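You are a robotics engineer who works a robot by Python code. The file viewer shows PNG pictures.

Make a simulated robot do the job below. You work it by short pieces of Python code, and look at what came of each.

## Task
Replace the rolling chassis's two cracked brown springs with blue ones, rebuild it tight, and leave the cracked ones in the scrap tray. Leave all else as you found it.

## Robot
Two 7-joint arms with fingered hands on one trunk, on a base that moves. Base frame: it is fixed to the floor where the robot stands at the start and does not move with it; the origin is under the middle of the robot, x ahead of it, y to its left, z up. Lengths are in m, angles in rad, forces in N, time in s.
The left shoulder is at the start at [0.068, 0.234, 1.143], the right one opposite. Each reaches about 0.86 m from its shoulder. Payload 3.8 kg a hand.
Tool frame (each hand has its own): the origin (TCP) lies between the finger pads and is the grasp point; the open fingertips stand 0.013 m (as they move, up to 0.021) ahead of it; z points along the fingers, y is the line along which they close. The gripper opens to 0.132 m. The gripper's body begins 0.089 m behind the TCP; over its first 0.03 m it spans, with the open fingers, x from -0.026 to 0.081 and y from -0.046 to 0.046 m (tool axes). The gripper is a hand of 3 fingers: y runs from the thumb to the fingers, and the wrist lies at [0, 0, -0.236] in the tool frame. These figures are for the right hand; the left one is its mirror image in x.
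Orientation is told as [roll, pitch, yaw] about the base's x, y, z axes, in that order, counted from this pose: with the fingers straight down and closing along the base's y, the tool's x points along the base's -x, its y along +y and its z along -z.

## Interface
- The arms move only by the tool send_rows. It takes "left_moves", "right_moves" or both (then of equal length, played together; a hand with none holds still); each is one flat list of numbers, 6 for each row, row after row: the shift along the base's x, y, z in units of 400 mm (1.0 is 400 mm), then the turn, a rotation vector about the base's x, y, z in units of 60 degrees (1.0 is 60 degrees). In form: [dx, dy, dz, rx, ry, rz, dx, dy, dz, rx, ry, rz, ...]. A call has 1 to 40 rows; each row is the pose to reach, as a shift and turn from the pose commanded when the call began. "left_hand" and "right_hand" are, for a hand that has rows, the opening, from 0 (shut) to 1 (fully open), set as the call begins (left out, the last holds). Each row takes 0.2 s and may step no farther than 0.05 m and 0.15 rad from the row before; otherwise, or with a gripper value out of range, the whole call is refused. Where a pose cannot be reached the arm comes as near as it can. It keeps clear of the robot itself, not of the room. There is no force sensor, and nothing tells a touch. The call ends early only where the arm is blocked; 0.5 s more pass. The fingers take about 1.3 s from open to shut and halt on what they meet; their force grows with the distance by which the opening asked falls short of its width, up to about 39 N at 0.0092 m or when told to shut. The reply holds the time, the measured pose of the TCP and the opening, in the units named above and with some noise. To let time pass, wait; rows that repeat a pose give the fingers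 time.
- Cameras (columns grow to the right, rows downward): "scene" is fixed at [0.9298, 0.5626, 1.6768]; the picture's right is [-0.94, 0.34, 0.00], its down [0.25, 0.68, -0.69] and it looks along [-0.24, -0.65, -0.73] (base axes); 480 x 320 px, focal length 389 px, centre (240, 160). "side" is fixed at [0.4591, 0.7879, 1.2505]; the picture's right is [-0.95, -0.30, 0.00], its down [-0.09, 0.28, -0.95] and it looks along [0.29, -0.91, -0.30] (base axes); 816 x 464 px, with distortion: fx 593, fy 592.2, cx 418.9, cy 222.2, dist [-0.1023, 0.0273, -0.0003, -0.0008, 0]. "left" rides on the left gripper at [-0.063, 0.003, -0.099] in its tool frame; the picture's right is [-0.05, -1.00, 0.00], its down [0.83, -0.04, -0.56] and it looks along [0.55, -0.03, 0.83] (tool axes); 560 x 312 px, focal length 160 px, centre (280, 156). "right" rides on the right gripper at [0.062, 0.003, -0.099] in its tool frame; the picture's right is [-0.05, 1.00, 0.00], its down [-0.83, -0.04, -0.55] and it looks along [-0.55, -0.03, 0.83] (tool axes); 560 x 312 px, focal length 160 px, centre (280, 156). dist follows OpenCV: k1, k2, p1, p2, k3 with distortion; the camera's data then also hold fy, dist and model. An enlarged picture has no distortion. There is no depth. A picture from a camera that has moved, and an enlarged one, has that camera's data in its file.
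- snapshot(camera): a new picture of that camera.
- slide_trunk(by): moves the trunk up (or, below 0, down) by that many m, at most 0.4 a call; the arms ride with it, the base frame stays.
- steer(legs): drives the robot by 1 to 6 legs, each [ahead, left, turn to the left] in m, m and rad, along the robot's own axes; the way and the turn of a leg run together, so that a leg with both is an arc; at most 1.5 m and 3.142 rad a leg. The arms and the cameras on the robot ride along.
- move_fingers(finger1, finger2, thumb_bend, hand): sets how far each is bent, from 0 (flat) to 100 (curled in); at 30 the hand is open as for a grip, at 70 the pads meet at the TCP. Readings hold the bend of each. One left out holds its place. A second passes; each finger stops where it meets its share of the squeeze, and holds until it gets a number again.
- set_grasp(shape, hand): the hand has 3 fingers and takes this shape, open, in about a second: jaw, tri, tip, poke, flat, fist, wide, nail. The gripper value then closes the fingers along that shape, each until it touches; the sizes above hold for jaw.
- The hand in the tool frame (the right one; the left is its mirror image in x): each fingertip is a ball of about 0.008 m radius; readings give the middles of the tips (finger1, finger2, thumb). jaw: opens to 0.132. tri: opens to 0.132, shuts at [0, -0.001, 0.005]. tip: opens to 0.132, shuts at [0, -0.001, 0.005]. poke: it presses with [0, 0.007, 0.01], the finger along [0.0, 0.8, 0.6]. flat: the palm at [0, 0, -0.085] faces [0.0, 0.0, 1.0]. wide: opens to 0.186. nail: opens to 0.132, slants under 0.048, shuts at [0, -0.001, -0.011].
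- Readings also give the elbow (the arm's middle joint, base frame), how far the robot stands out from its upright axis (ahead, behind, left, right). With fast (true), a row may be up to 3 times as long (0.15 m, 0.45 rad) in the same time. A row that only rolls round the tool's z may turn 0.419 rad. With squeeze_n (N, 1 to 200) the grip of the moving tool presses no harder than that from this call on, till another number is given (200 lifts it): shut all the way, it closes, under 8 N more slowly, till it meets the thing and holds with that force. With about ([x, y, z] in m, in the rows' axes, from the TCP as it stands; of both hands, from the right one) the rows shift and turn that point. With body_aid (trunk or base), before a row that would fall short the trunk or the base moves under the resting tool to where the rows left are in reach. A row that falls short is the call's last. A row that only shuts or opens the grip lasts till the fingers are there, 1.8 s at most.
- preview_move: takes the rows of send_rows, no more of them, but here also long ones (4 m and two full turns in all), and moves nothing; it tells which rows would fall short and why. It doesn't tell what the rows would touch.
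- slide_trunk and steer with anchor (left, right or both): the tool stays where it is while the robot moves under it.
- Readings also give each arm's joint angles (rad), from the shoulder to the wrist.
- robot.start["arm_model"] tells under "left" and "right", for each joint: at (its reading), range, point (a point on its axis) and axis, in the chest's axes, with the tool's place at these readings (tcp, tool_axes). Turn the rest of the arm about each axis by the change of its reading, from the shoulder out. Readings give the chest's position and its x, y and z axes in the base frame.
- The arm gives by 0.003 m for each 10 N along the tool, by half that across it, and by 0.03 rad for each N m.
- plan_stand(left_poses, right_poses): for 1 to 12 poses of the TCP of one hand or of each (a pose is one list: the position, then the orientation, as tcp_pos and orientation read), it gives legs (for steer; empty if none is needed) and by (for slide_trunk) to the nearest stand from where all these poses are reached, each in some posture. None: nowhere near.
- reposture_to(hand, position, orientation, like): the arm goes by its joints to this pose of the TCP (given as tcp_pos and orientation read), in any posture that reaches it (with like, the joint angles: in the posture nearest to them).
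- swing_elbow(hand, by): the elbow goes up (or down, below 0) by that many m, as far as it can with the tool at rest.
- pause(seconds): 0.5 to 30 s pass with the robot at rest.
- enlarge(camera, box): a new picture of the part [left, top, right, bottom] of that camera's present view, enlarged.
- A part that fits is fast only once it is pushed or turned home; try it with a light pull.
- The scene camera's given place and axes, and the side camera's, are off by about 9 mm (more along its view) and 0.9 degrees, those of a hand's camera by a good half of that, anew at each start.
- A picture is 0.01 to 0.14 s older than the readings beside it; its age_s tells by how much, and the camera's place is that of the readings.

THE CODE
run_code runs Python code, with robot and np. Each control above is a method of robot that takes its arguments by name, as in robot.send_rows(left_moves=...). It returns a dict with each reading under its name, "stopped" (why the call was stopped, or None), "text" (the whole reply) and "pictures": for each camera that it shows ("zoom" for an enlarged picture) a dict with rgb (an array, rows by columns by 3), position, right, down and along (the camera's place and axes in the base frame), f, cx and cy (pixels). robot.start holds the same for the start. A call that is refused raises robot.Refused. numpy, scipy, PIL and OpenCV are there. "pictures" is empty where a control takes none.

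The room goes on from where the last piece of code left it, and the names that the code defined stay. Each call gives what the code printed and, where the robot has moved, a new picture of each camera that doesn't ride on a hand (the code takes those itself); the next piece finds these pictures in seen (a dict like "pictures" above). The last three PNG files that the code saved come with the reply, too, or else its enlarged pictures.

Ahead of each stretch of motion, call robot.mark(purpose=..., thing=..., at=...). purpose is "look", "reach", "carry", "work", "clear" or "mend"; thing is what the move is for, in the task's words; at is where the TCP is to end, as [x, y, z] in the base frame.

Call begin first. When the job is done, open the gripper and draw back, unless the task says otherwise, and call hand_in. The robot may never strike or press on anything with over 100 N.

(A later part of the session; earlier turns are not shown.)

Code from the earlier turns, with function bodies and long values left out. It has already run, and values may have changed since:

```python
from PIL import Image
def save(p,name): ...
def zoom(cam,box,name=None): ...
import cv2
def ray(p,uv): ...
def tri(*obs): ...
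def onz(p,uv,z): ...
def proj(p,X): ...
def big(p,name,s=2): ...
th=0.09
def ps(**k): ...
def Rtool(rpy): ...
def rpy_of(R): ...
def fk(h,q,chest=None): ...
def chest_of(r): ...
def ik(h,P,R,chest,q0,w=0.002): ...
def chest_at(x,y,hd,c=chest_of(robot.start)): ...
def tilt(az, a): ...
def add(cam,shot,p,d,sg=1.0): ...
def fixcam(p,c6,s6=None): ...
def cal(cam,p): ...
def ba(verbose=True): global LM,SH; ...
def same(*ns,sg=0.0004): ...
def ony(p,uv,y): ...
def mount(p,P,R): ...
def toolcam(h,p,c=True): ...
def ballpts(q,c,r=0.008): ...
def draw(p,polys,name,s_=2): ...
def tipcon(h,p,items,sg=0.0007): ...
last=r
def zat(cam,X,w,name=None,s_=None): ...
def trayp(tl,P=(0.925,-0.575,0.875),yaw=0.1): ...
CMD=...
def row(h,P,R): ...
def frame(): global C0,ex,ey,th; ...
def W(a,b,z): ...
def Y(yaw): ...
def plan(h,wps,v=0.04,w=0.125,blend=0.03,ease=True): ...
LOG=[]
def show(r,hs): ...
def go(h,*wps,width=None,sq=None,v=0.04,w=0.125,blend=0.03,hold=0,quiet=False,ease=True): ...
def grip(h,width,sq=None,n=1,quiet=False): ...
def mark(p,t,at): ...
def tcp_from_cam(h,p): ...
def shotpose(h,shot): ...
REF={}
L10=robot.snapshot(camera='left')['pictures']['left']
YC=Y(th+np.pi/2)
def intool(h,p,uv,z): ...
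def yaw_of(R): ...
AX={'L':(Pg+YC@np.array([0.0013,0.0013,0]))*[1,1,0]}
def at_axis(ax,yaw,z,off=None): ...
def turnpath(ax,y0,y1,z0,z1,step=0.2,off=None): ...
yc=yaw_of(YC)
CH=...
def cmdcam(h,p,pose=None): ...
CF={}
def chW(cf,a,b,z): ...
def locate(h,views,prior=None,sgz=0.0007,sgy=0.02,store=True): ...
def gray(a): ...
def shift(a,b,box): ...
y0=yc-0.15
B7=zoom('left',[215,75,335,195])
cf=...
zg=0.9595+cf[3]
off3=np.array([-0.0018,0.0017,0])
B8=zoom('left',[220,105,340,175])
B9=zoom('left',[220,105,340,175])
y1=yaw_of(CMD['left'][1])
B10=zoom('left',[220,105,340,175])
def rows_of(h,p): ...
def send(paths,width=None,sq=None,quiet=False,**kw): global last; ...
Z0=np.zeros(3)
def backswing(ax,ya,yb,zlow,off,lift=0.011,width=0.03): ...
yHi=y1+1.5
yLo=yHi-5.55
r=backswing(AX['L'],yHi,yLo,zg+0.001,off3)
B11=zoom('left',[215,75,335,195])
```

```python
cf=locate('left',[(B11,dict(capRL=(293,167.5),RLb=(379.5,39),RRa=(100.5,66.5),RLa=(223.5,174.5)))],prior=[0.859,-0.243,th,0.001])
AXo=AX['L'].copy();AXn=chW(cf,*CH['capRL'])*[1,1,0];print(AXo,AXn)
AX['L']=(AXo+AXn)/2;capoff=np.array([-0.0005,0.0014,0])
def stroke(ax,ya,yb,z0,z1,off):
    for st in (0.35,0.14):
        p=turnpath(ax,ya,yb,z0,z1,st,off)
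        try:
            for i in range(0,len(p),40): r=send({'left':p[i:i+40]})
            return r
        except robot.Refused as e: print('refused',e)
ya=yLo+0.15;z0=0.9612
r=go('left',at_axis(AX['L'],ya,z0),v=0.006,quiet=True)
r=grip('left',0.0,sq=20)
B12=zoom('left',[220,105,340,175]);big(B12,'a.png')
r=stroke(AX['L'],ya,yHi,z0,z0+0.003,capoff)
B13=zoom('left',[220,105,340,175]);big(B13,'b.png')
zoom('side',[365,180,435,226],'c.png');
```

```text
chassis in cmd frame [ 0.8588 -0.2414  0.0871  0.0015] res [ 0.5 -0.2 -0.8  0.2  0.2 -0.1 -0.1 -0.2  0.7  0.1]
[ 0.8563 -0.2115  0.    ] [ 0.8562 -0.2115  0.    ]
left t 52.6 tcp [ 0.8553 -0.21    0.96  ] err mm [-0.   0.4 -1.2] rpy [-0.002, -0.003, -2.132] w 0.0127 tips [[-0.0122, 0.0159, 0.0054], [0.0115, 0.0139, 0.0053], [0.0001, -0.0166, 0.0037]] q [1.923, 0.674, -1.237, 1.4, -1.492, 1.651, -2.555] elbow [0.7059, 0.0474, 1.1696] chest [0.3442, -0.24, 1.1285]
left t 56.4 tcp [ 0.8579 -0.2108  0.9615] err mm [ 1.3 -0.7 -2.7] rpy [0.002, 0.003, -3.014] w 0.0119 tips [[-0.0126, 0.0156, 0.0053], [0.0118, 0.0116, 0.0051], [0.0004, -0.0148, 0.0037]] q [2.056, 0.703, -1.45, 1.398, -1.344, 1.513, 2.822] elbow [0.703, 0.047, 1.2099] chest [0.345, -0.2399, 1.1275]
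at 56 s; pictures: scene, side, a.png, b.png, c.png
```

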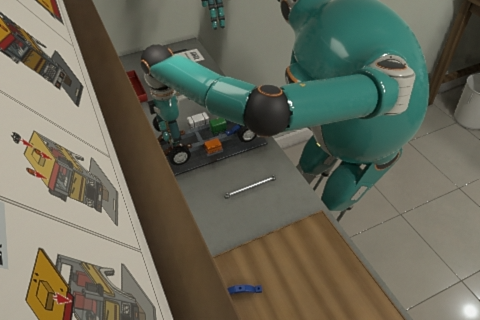

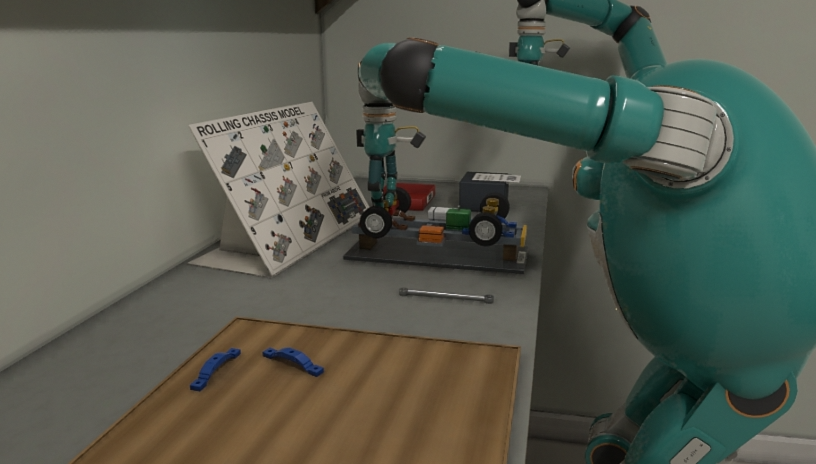

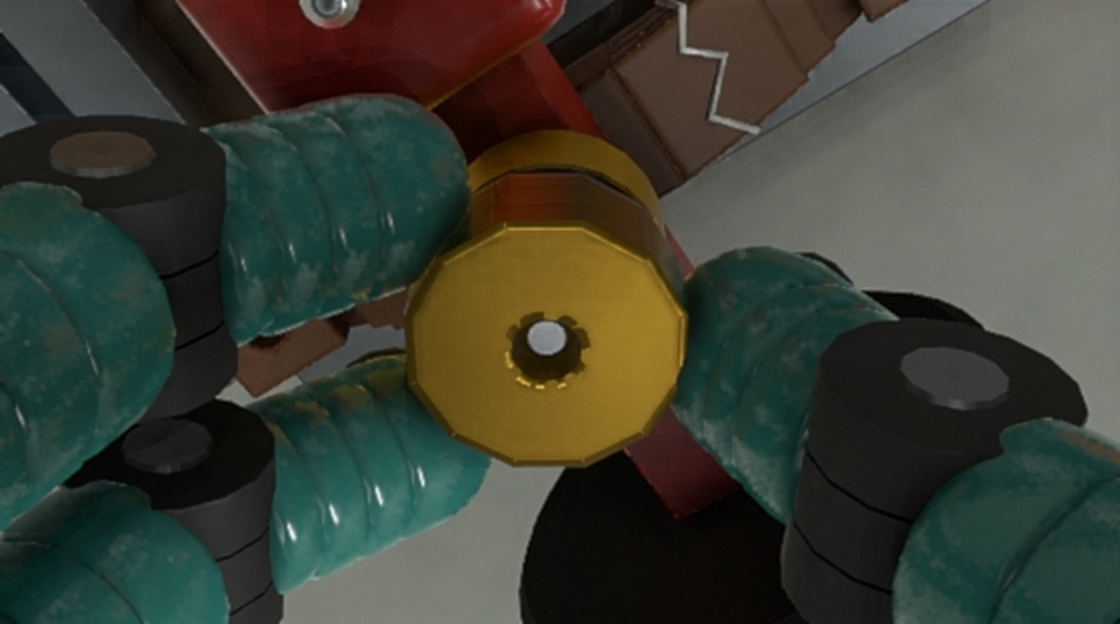

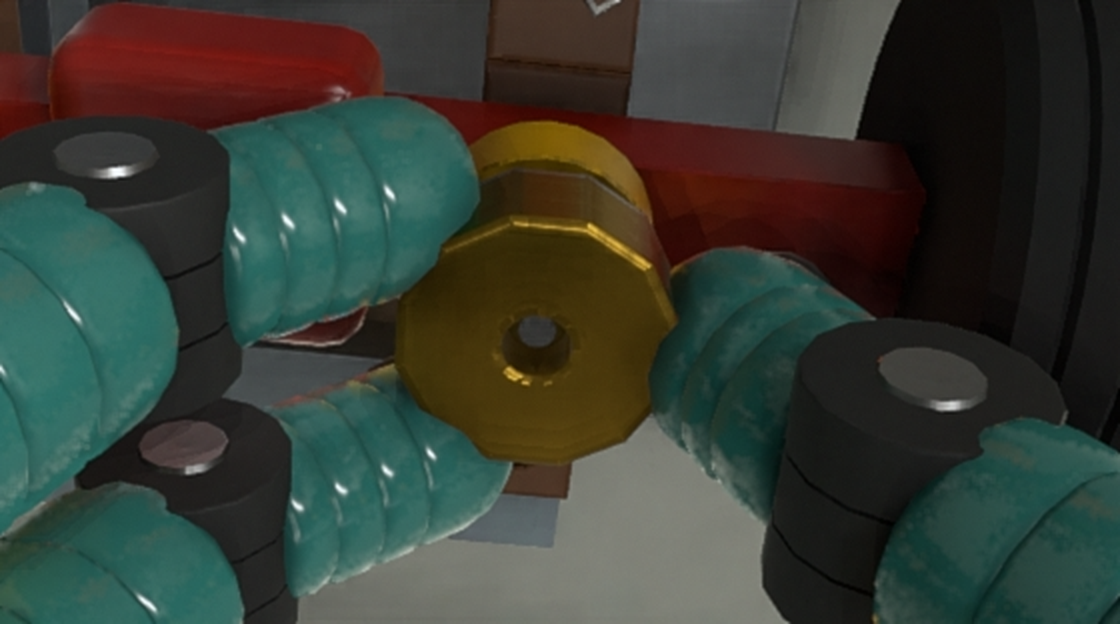

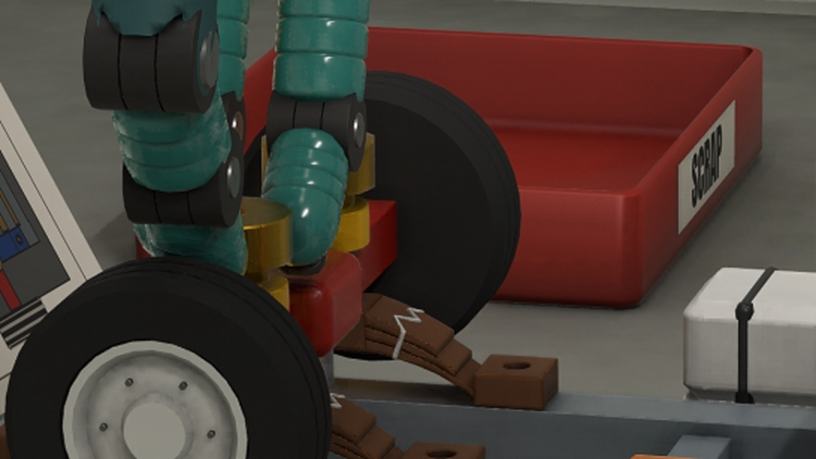

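```python
def rewind(ax,ya,yb,znew,off,width=0.028,lift=0.0105):
    P,R=CMD['left'];zh=znew+lift
    p=[at_axis(ax,ya,znew,off)]*2+[at_axis(ax,ya,znew+0.004,Z0)]+[at_axis(ax,ya,zh,Z0)]+turnpath(ax,ya,yb,zh,zh,0.41,Z0)+[at_axis(ax,yb,znew+0.004,off),at_axis(ax,yb,znew,off)]
    return send({'left':p},width=width,quiet=True)
def regrip_stroke(ax,ya,yb,z0,z1,off,sq=20,hold=5,st=0.38):
    p=[at_axis(ax,ya,z0,off)]*hold+turnpath(ax,ya,yb,z0+(0.001 if z1>z0 else 0),z1,st,off)
    return send({'left':p},width=0.0,sq=sq,quiet=True)
def pair(name,*ps):
    H=max(p['rgb'].shape[0] for p in ps)
    Image.fromarray(np.hstack([np.pad(p['rgb'],((0,H-p['rgb'].shape[0]),(0,0),(0,0))) for p in ps]).astype(np.uint8)).save(name)
def nutlook(name='a.png',sbox=[368,184,424,220]):
    a=zoom('left',[220,105,340,175]);b=zoom('side',sbox);b2=dict(b);b2['rgb']=cv2.resize(b['rgb'].astype(np.uint8),(555,312),interpolation=cv2.INTER_AREA)
    pair(name,a,b2);print('cam z err',round((tcp_from_cam('left',a)[0][2]-CMD['left'][0][2])*1000,1),'w',last['left_gripper_width'],last['left_fingertips'],'t',last['time']);return a,b
turns={'L':(1.65+5.4)/6.283}
N0=nutlook('a.png')
zn=0.9619
rewind(AX['L'],yHi,ya,zn,capoff)
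regrip_stroke(AX['L'],ya,yHi,zn,zn+0.003,capoff);turns['L']+=5.4/6.283
N1=nutlook('b.png')
```

```text
cam z err -3.8 w 0.0119 [[-0.0126, 0.0156, 0.0053], [0.0118, 0.0116, 0.0051], [0.0004, -0.0148, 0.0037]] t 56.4
cam z err -1.5 w 0.0137 [[-0.0114, 0.0161, 0.0054], [0.0119, 0.0132, 0.0049], [0.0, -0.0142, 0.0039]] t 66.0
at 66 s; pictures: scene, side, a.png, b.png
```

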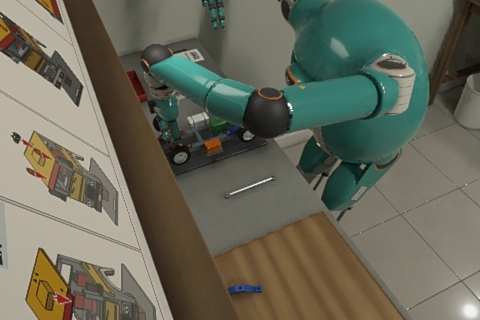

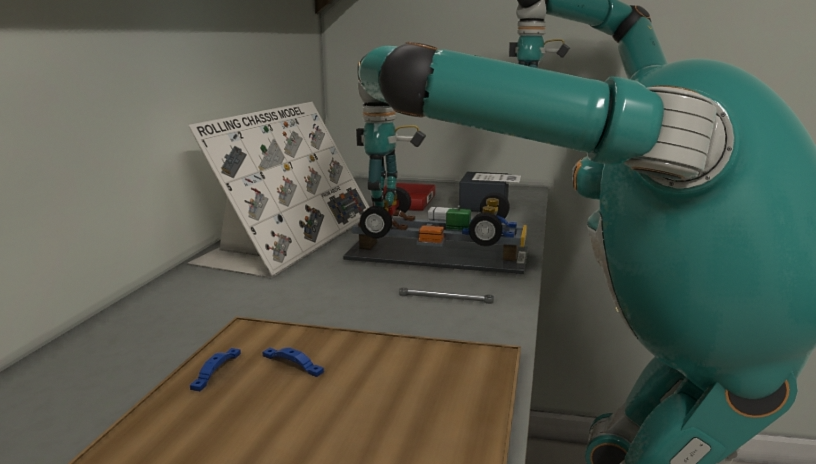

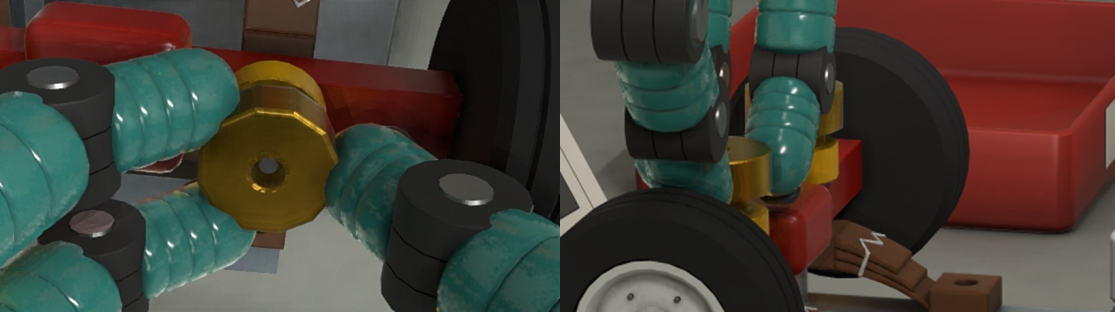

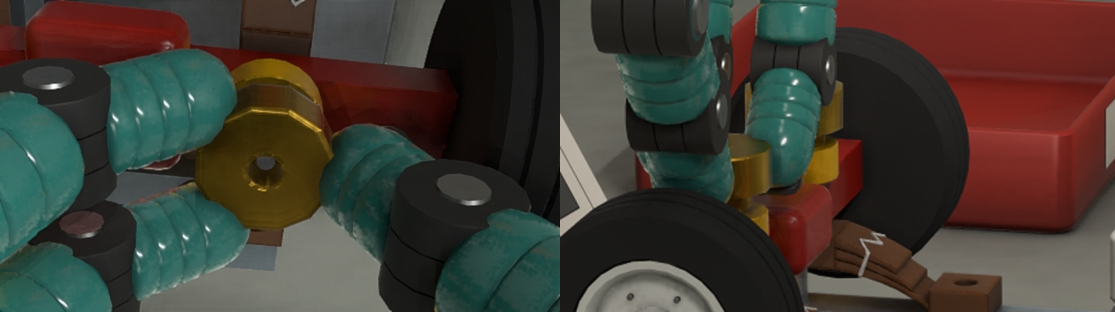

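```python
P0=CMD['left'][0].copy()
go('left',(P0+[0,0,0.0025],None),v=0.002,ease=False,quiet=True)
N2=nutlook('a.png')
```

```text
cam z err -4.7 w 0.0136 [[-0.0114, 0.0161, 0.0054], [0.0119, 0.0132, 0.0049], [0.0, -0.0142, 0.0039]] t 66.5
at 66 s; pictures: scene, side, a.png
```

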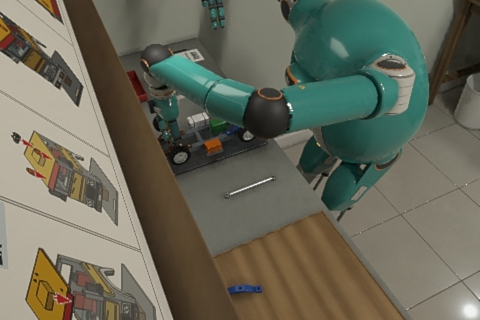

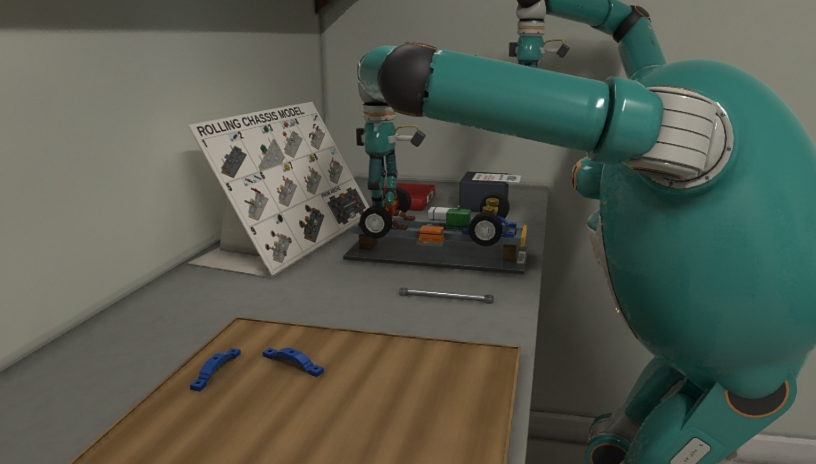

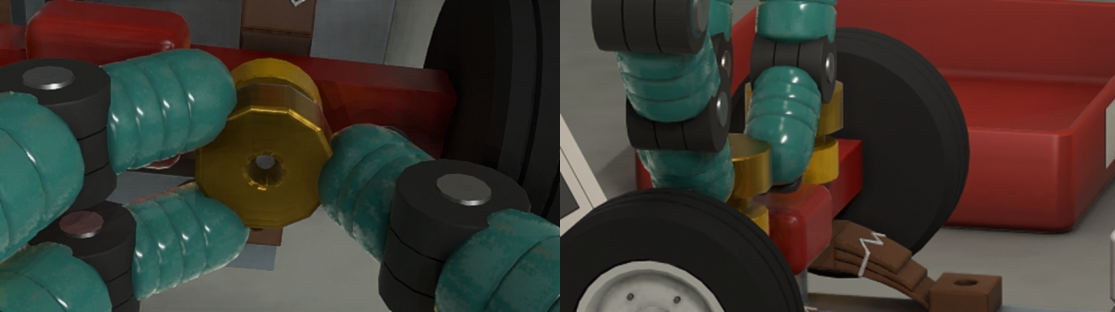

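```python
def unscrew(ax,ya,yb,z0,off,sq=20):
    p=[at_axis(ax,ya,z0,off)]*5+turnpath(ax,ya,yb,z0+0.0005,z0+0.0015,0.38,off)+[at_axis(ax,yb,z0+0.0045,off)]
    send({'left':p},width=0.0,sq=sq,quiet=True)
    a=robot.snapshot(camera='left')['pictures']['left']
    e=(tcp_from_cam('left',a)[0][2]-CMD['left'][0][2]+last['left_tcp_pos'][2]-CMD['left'][0][2])/2
    print('lift lag mm',round(e*1000,1));return e
for i in range(2):
    zn+=0.00065
    rewind(AX['L'],yHi,ya,zn,capoff)
    e=unscrew(AX['L'],ya,yHi,zn,capoff);turns['L']+=5.4/6.283
    N3=nutlook('ab'[i]+'.png')
    if e>-0.0026: break
print(turns)
```

```text
lift lag mm -4.9
cam z err -5.0 w 0.0147 [[-0.0115, 0.0163, 0.0051], [0.0127, 0.012, 0.0053], [0.0006, -0.0152, 0.0028]] t 76.6
lift lag mm -4.2
cam z err -4.1 w 0.014 [[-0.0118, 0.0157, 0.0048], [0.0122, 0.0115, 0.0039], [-0.0002, -0.0147, 0.003]] t 86.3
{'L': 3.7004615629476367}
at 86 s; pictures: scene, side, a.png, b.png
```

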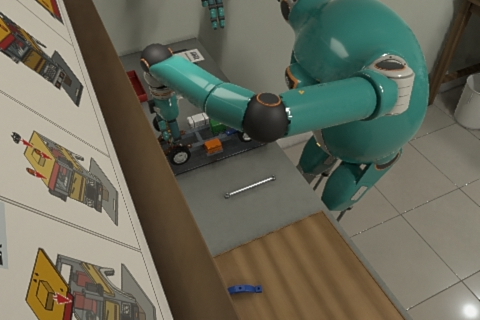

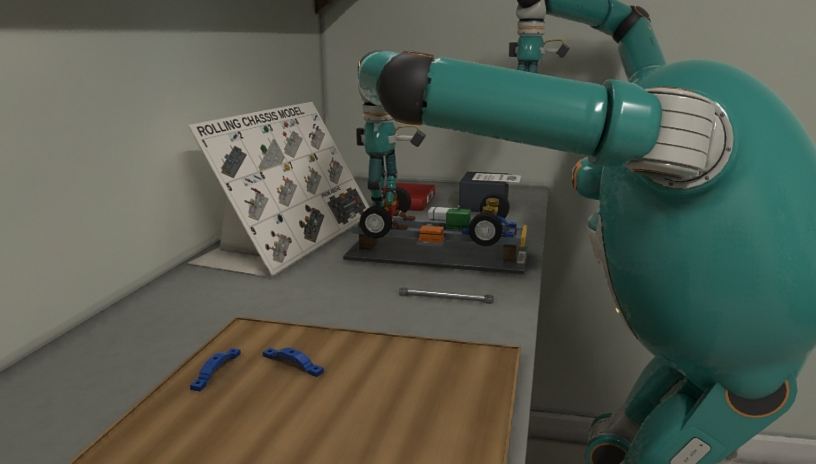

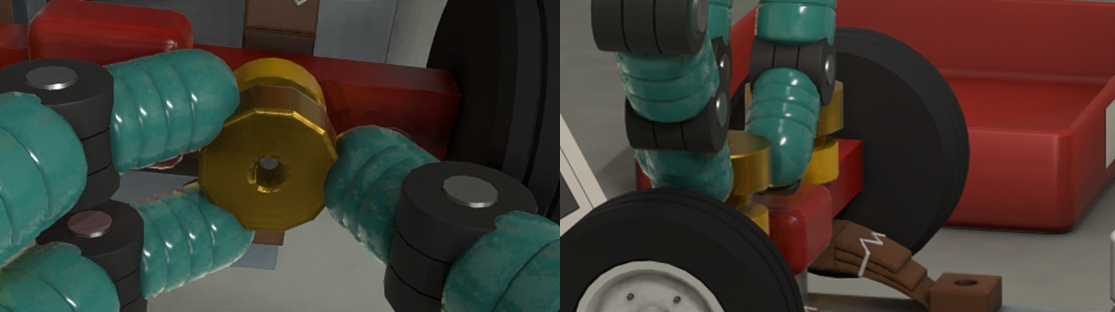

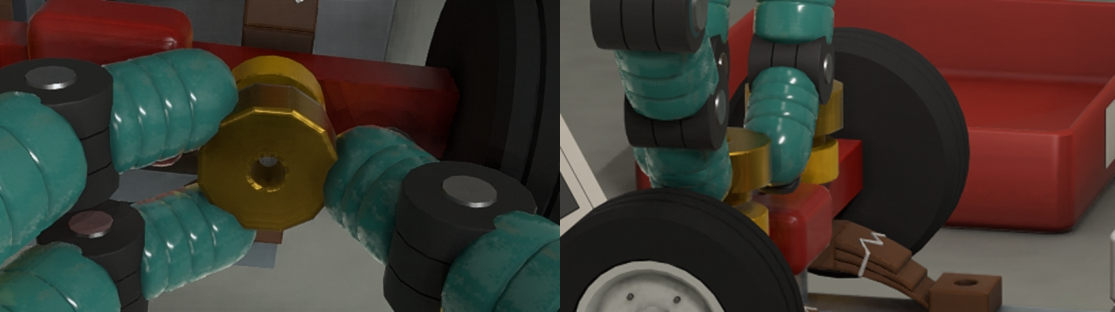

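```python
for i in range(4):
    zn+=0.0006
    rewind(AX['L'],yHi,ya,zn,capoff)
    e=unscrew(AX['L'],ya,yHi,zn,capoff);turns['L']+=5.4/6.283
    if e>-0.0028: break
N3=nutlook('a.png');print(turns,zn)
```

```text
lift lag mm -1.5
cam z err -1.5 w 0.0148 [[-0.0121, 0.015, 0.0046], [0.0115, 0.0123, 0.005], [-0.0002, -0.014, 0.0031]] t 96.2
{'L': 4.559923603374185} 0.9638000000000001
at 96 s; pictures: scene, side, a.png
```

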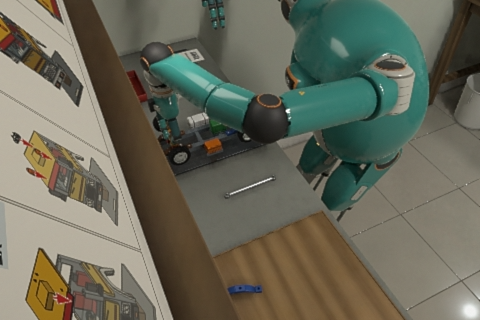

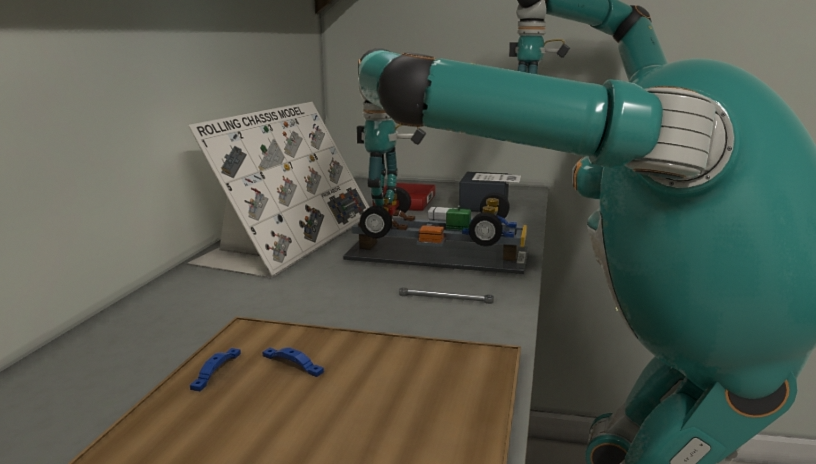

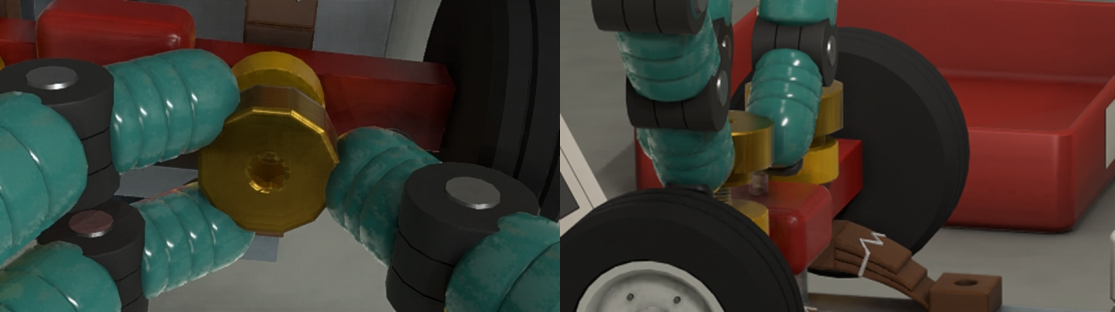

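```python
from scipy.optimize import brentq
zt=brentq(lambda z:np.linalg.norm(intool('left',L10,(286.5,26.5),z)-intool('left',L10,(275.5,202),z))-0.14,-0.02,0.03)
print('eye top in tool',zt,'table in cmd z',REF['shaft_park'][2]-zt-0.008, intool('left',L10,(286.5,26.5),zt),intool('left',L10,(275.5,202),zt))
ZT=0.8665
PK={'nutL':W(0,0.15,0),'nutR':W(0,0.20,0),'spL':W(0,0.25,0),'spR':W(0,0.30,0)}
mark('carry','left rear brass nut',PK['nutL']+[0,0,ZT])
P0=CMD['left'][0].copy()
go('left',(P0+[0,0,0.016],None),v=0.006,quiet=True)
N4=nutlook('a.png')
p=plan('left',[(P0+[0,0,0.045],None),(PK['nutL']+[0,0.01,1.0],Y(yc+0.7)),(PK['nutL']+[0,0,ZT+0.012],YC)],blend=0.035)
send({'left':p+[(PK['nutL']+[0,0,ZT+0.005],YC),(PK['nutL']+[0,0,ZT+0.001],YC)]})
nutlook('b.png',[305,245,375,290]);
```

```text
eye top in tool 0.009594779787890306 table in cmd z 0.8499085341362698 [-0.0682  0.0009  0.0096] [0.0718 0.0002 0.0096]
cam z err -1.1 w 0.0152 [[-0.0116, 0.0163, 0.0053], [0.0115, 0.0123, 0.005], [-0.0002, -0.014, 0.0031]] t 97.4
left t 101.1 tcp [ 0.8444 -0.092   0.8693] err mm [-1.2  0.8  1.8] rpy [-0.005, 0.0, 1.66] w 0.0151 tips [[-0.0125, 0.0149, 0.0045], [0.0115, 0.0123, 0.005], [-0.0002, -0.014, 0.0031]] q [1.712, 0.97, -1.304, 1.658, -1.581, 1.477, 1.152] elbow [0.6708, 0.1506, 1.1337] chest [0.3444, -0.2399, 1.1283]
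cam z err -0.5 w 0.0151 [[-0.0125, 0.0149, 0.0045], [0.0115, 0.0123, 0.005], [-0.0002, -0.014, 0.0031]] t 101.1
at 101 s; pictures: scene, side, a.png, b.png
```

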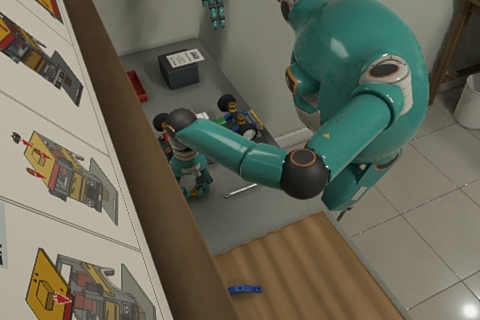

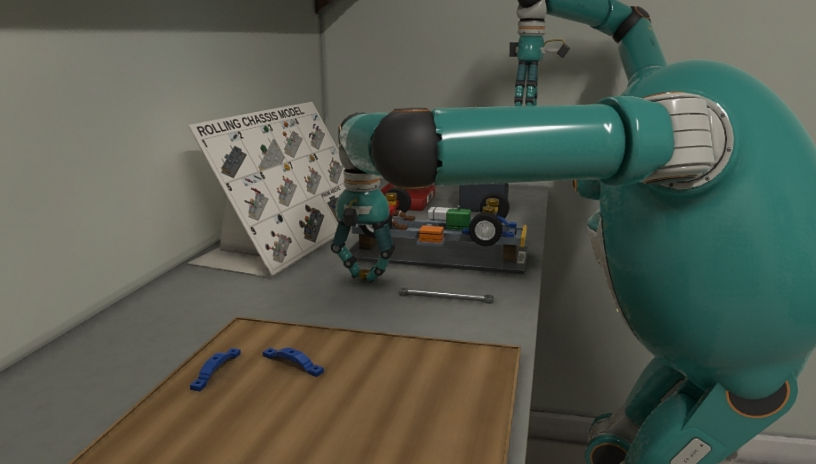

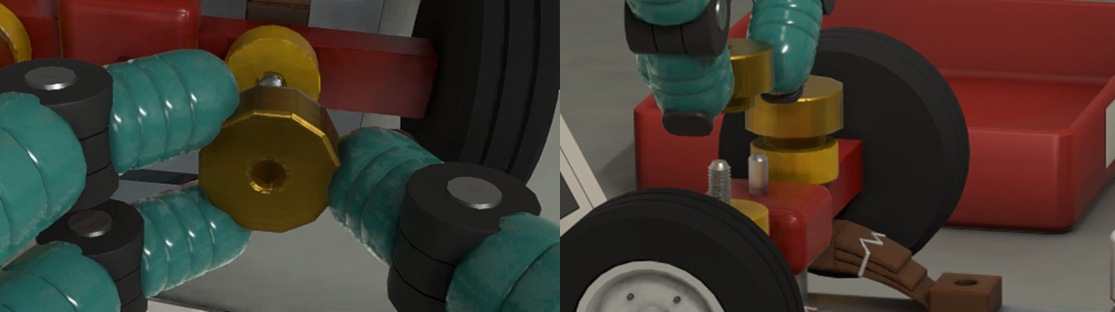

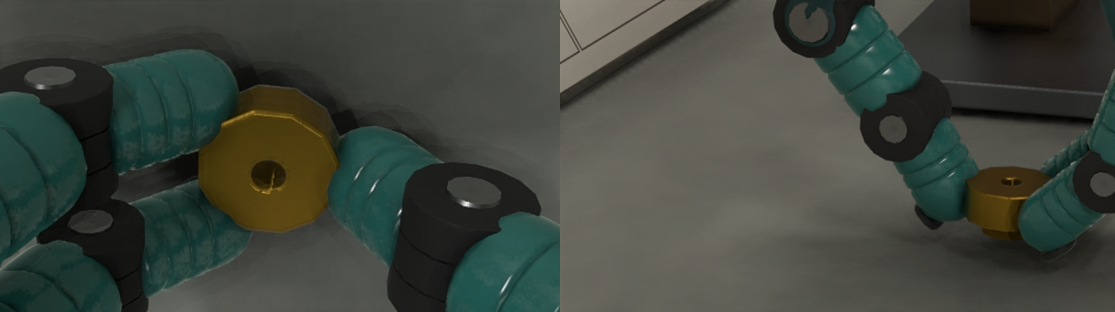

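```python
ZT=0.865
go('left',(PK['nutL']+[0,0,ZT],YC),v=0.002,ease=False,quiet=True)
mark('clear','left rear brass nut',PK['nutL']+[0,0,0.9])
grip('left',0.032,quiet=True)
NP1=nutlook('a.png',[325,250,395,295])
AX['R']=chW(CF['left'],*CH['capRR'])*[1,1,0]
y0=yc-0.15
mark('reach','right rear brass nut',AX['R']+[0,0,0.96])
P,R=at_axis(AX['R'],y0,0.976,off3)
go('left',(PK['nutL']+[0,0,0.93],YC),(PK['nutL']+[0,-0.02,1.005],YC),(P+[0,0,0.025],R),(P,R),blend=0.04)
B14=zoom('left',[210,45,350,175]);big(B14,'b.png')
```

```text
cam z err -2.3 w 0.0319 [[-0.0118, 0.0244, 0.0056], [0.0116, 0.0246, 0.006], [-0.0005, -0.0251, 0.0044]] t 103.1
left t 105.7 tcp [ 0.8621 -0.2732  0.9773] err mm [-0.9  0.   1.3] rpy [-0.001, -0.003, 1.505] w 0.0326 tips [[-0.0118, 0.0244, 0.0056], [0.0116, 0.0246, 0.006], [-0.0005, -0.0251, 0.0044]] q [2.014, 0.489, -1.251, 1.185, -1.478, 1.67, 1.073] elbow [0.7148, -0.0176, 1.1843] chest [0.3443, -0.24, 1.1284]
at 106 s; pictures: scene, side, a.png, b.png
```

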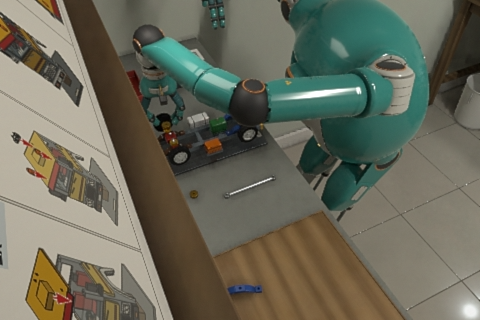

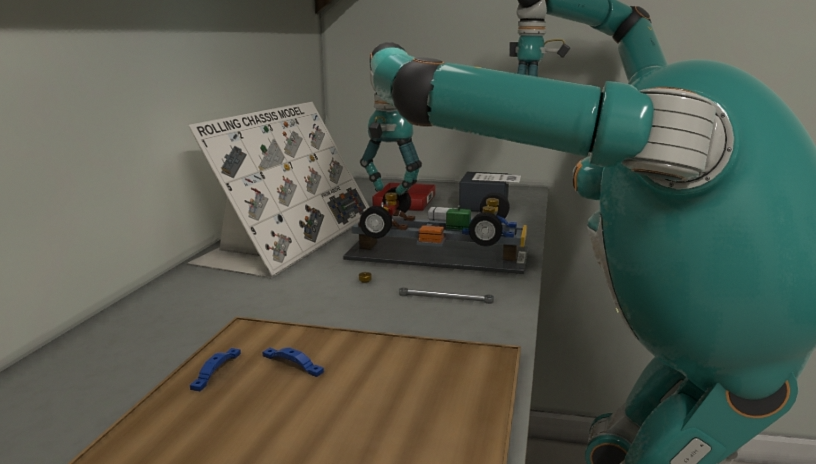

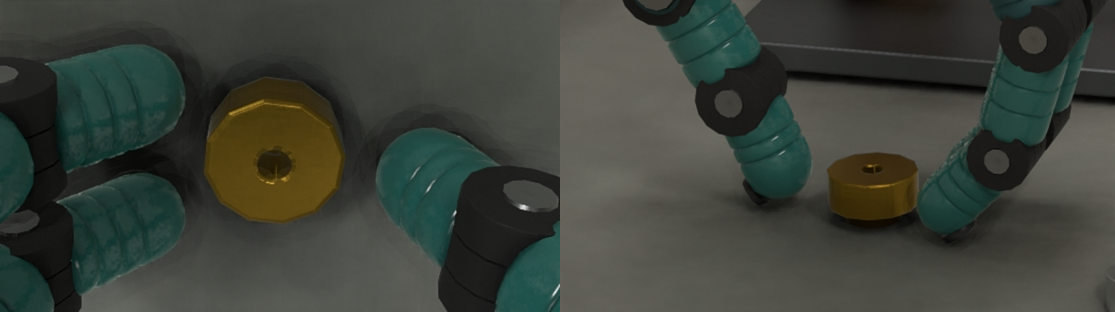

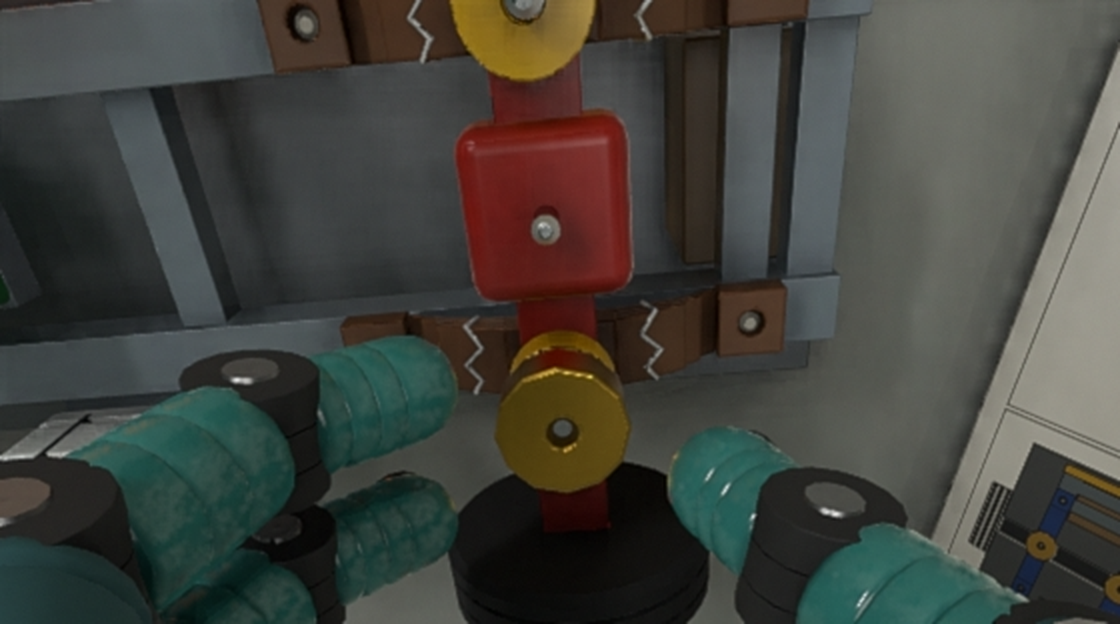

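```python
cf=locate('left',[(B14,dict(capRR=(281.5,215.5),RRa=(375.5,161),RLb=(151.5,11.5)))],prior=[0.859,-0.2414,th,0.001])
AX['R']=chW(cf,*CH['capRR'])*[1,1,0];zg=0.9595+cf[3];print(AX,zg)
mark('work','right rear brass nut',AX['R']+[0,0,zg])
r=go('left',at_axis(AX['R'],y0,zg,off3),v=0.006,quiet=True)
r=grip('left',0.0,sq=200,n=2)
B8=zoom('left',[220,105,340,175])
r=send({'left':turnpath(AX['R'],y0,y0+0.26,zg,zg-0.002,0.05,off3)})
B9=zoom('left',[220,105,340,175]);pair('a.png',B8,B9)
```

```text
chassis in cmd frame [ 0.8608 -0.242   0.0874  0.0002] res [-0.   0.5  0.7  0.2 -0.6 -0.4 -1.1  0.1]
{'L': array([ 0.8563, -0.2115,  0.    ]), 'R': array([ 0.8634, -0.2719,  0.    ])} 0.9597009898870564
left t 108.7 tcp [ 0.8658 -0.2733  0.9573] err mm [ 0.8  0.5 -2.4] rpy [0.001, -0.003, 1.503] w 0.015 tips [[-0.0122, 0.0168, 0.0054], [0.0122, 0.0132, 0.0043], [0.0001, -0.0124, 0.0035]] q [1.99, 0.475, -1.265, 1.171, -1.496, 1.644, 1.061] elbow [0.7116, -0.0199, 1.1742] chest [0.3446, -0.2402, 1.1283]
left t 110.4 tcp [ 0.8646 -0.2728  0.9581] err mm [-0.8  0.5  0.4] rpy [0.004, -0.002, 1.761] w 0.015 tips [[-0.012, 0.0164, 0.0051], [0.0122, 0.0132, 0.0043], [0.0001, -0.0124, 0.0035]] q [1.99, 0.478, -1.269, 1.171, -1.491, 1.641, 1.314] elbow [0.7103, -0.0177, 1.1686] chest [0.3447, -0.24, 1.1283]
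at 110 s; pictures: scene, side, a.png
```

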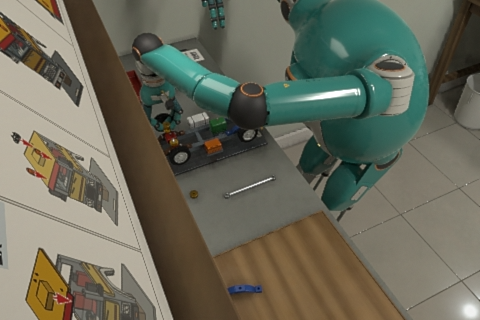

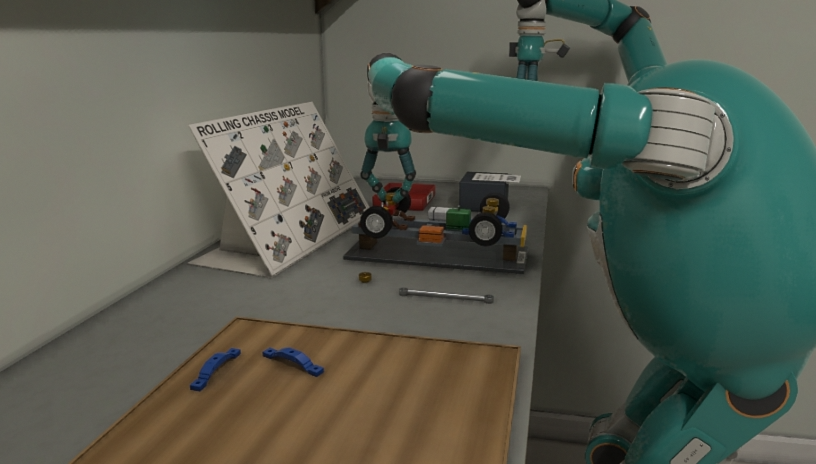

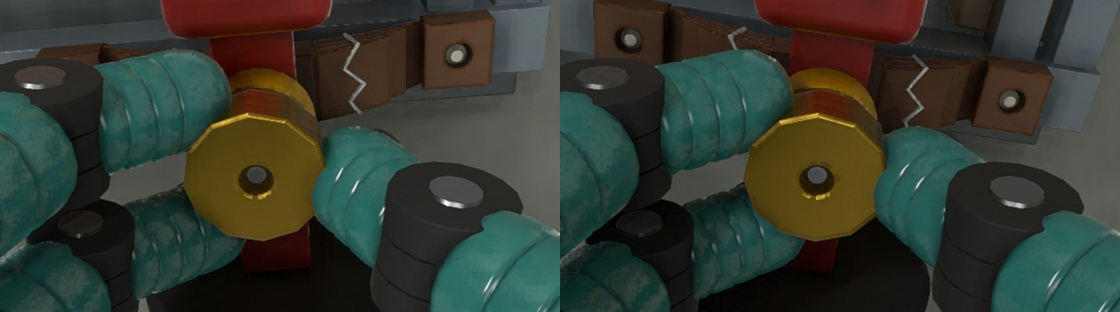

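```python
c=intool('left',B9,(257,179),-0.002);print(c)
AX['R']=AX['R']*0.4+0.6*(CMD['left'][0]+CMD['left'][1]@c)*[1,1,0];print(AX['R'])
y1=yaw_of(CMD['left'][1]);o_=np.array([-0.0012,0.0028,0])
r=send({'left':turnpath(AX['R'],y1,yHi,zg-0.001,zg+0.0005,0.2,o_)});turns['R']=(yHi-y0-0.1)/6.283
zn=0.9607
for i in range(2):
    rewind(AX['R'],yHi,ya,zn,capoff)
    if i==0: Bq=zoom('left',[220,105,340,175])
    regrip_stroke(AX['R'],ya,yHi,zn,zn+0.0015,capoff);turns['R']+=5.4/6.283;zn+=0.0006
N3=nutlook('a.png');big(Bq,'b.png',1);print(turns,zn,last['left_joint angles'])
```

```text
[-0.0016  0.0038 -0.002 ]
[ 0.8622 -0.2723  0.    ]
left t 112.6 tcp [ 0.8641 -0.2683  0.9591] err mm [ 1.1  1.  -1.1] rpy [0.001, 0.002, -3.012] w 0.0149 tips [[-0.0121, 0.017, 0.0056], [0.0114, 0.0124, 0.0042], [0.0001, -0.0124, 0.0035]] q [2.018, 0.511, -1.328, 1.213, -1.442, 1.599, 2.836] elbow [0.7099, -0.0109, 1.183] chest [0.3446, -0.2396, 1.1285]
cam z err -1.7 w 0.0147 [[-0.0117, 0.0144, 0.0044], [0.0122, 0.0103, 0.0044], [0.0004, -0.0163, 0.0026]] t 133.2
{'L': 4.559923603374185, 'R': 1.9831290784657012} 0.9619000000000001 [2.002, 0.494, -1.285, 1.194, -1.473, 1.634, 2.838]
at 133 s; pictures: scene, side, a.png, b.png
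```

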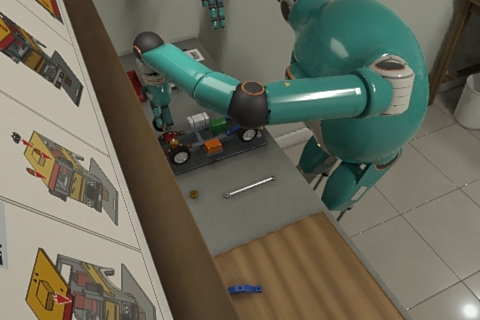

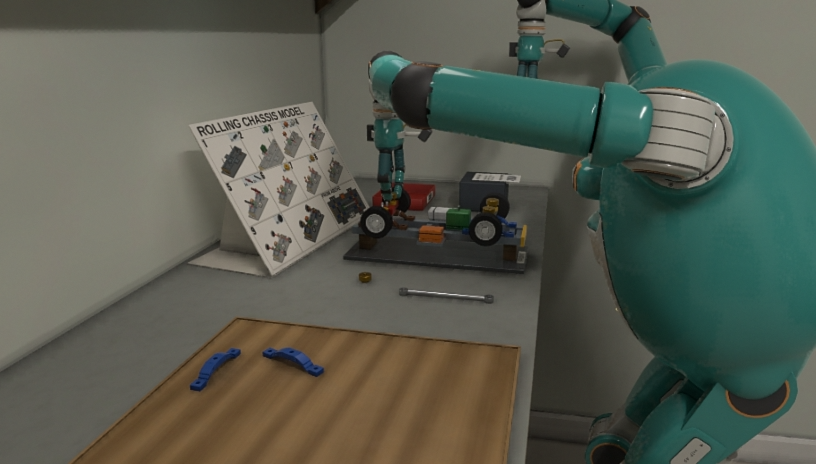

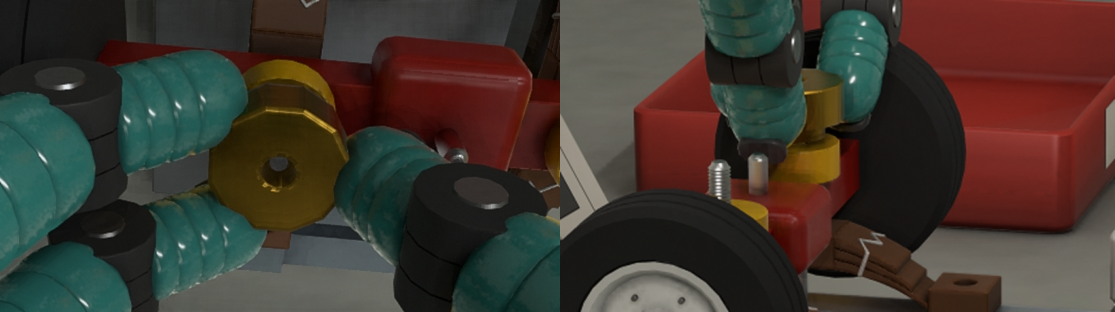

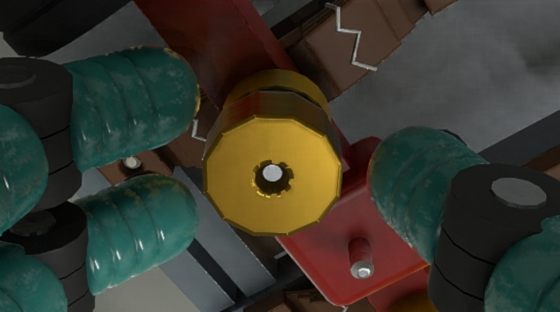

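```python
for i in range(4):
    rewind(AX['R'],yHi,ya,zn,capoff)
    if i<2:
        regrip_stroke(AX['R'],ya,yHi,zn,zn+0.0015,capoff);e=-1
    else: e=unscrew(AX['R'],ya,yHi,zn,capoff)
    turns['R']+=5.4/6.283;zn+=0.0006
    if e>-0.003: break
N3=nutlook('a.png');print(turns,zn)
```

```text
lift lag mm -0.7
cam z err -1.7 w 0.0119 [[-0.0117, 0.0154, 0.0053], [0.0114, 0.0114, 0.0047], [-0.0001, -0.0148, 0.0036]] t 164.5
{'L': 4.559923603374185, 'R': 4.561515199745345} 0.9637000000000002
at 165 s; pictures: scene, side, a.png
```

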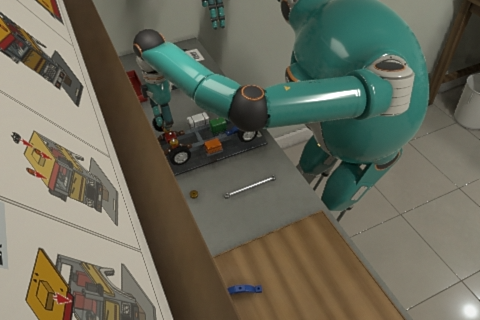

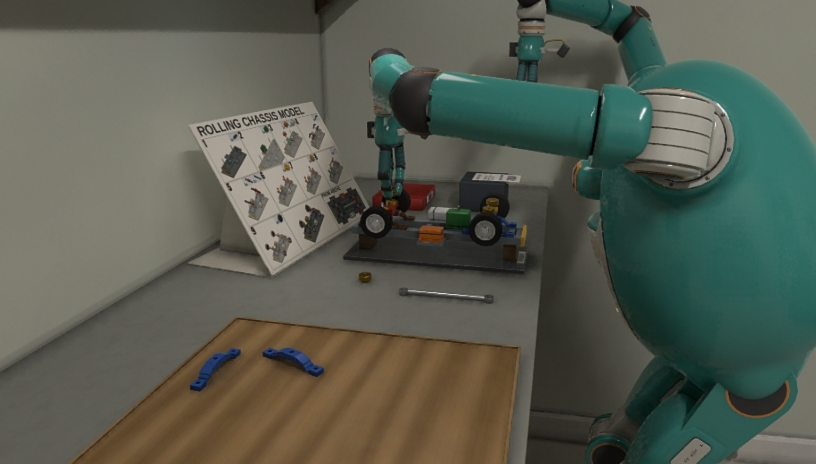

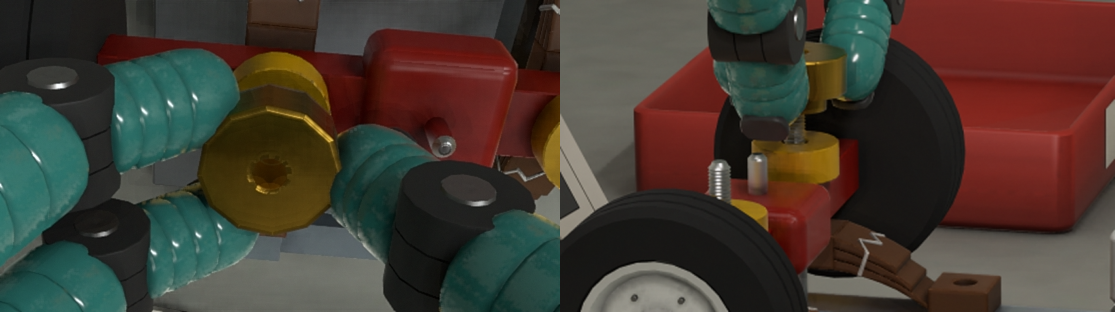

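```python
mark('carry','right rear brass nut',PK['nutR']+[0,0,ZT])
P0=CMD['left'][0].copy()
p1=[(P0+[0,0,d],CMD['left'][1]) for d in (0.004,0.010,0.02)]
sv=CMD['left'];CMD['left']=list(p1[-1])
p=plan('left',[(P0+[0,0,0.045],None),(PK['nutR']+[0,0.0,1.0],Y(yc+0.5)),(PK['nutR']+[0,0,ZT+0.012],YC)],blend=0.035);CMD['left']=sv
send({'left':p1+p+[(PK['nutR']+[0,0,ZT+d],YC) for d in (0.006,0.002,0.0)]})
mark('clear','right rear brass nut',PK['nutR']+[0,0,0.9])
grip('left',0.032,quiet=True)
NP2=nutlook('a.png',[315,260,385,305])
mark('reach','left rear yellow spacer',AX['L']+[0,0,0.952])
P,R=at_axis(AX['L'],yc,0.976)
go('left',(PK['nutR']+[0,0,0.93],YC),(PK['nutR']+[0,-0.02,1.005],YC),(P+[0,0,0.025],R),(P,R),blend=0.04)
B15=zoom('left',[215,85,345,195]);big(B15,'b.png')
S7=zoom('side',[368,184,424,220],'c.png')
```

```text
left t 169.0 tcp [ 0.8414 -0.043   0.8637] err mm [ 0.1 -0.  -1.3] rpy [0.001, -0.001, 1.659] w 0.0123 tips [[-0.0117, 0.0154, 0.0053], [0.0114, 0.0114, 0.0047], [-0.0001, -0.0148, 0.0036]] q [1.562, 1.056, -1.143, 1.696, -1.642, 1.548, 1.07] elbow [0.6493, 0.1864, 1.1092] chest [0.3445, -0.2399, 1.1264]
cam z err -2.4 w 0.0298 [[-0.0121, 0.0201, 0.0032], [0.0115, 0.017, 0.0024], [-0.0002, -0.0165, 0.0014]] t 170.5
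left t 172.8 tcp [ 0.8556 -0.2111  0.9765] err mm [-2.1  0.8  0.5] rpy [0.0, -0.005, 1.662] w 0.0319 tips [[-0.0123, 0.0248, 0.0051], [0.0124, 0.0239, 0.0053], [0.0001, -0.0264, 0.0044]] q [1.895, 0.644, -1.127, 1.377, -1.55, 1.747, 1.237] elbow [0.7116, 0.0393, 1.1604] chest [0.3447, -0.2396, 1.1263]
at 173 s; pictures: scene, side, a.png, b.png, c.png
```

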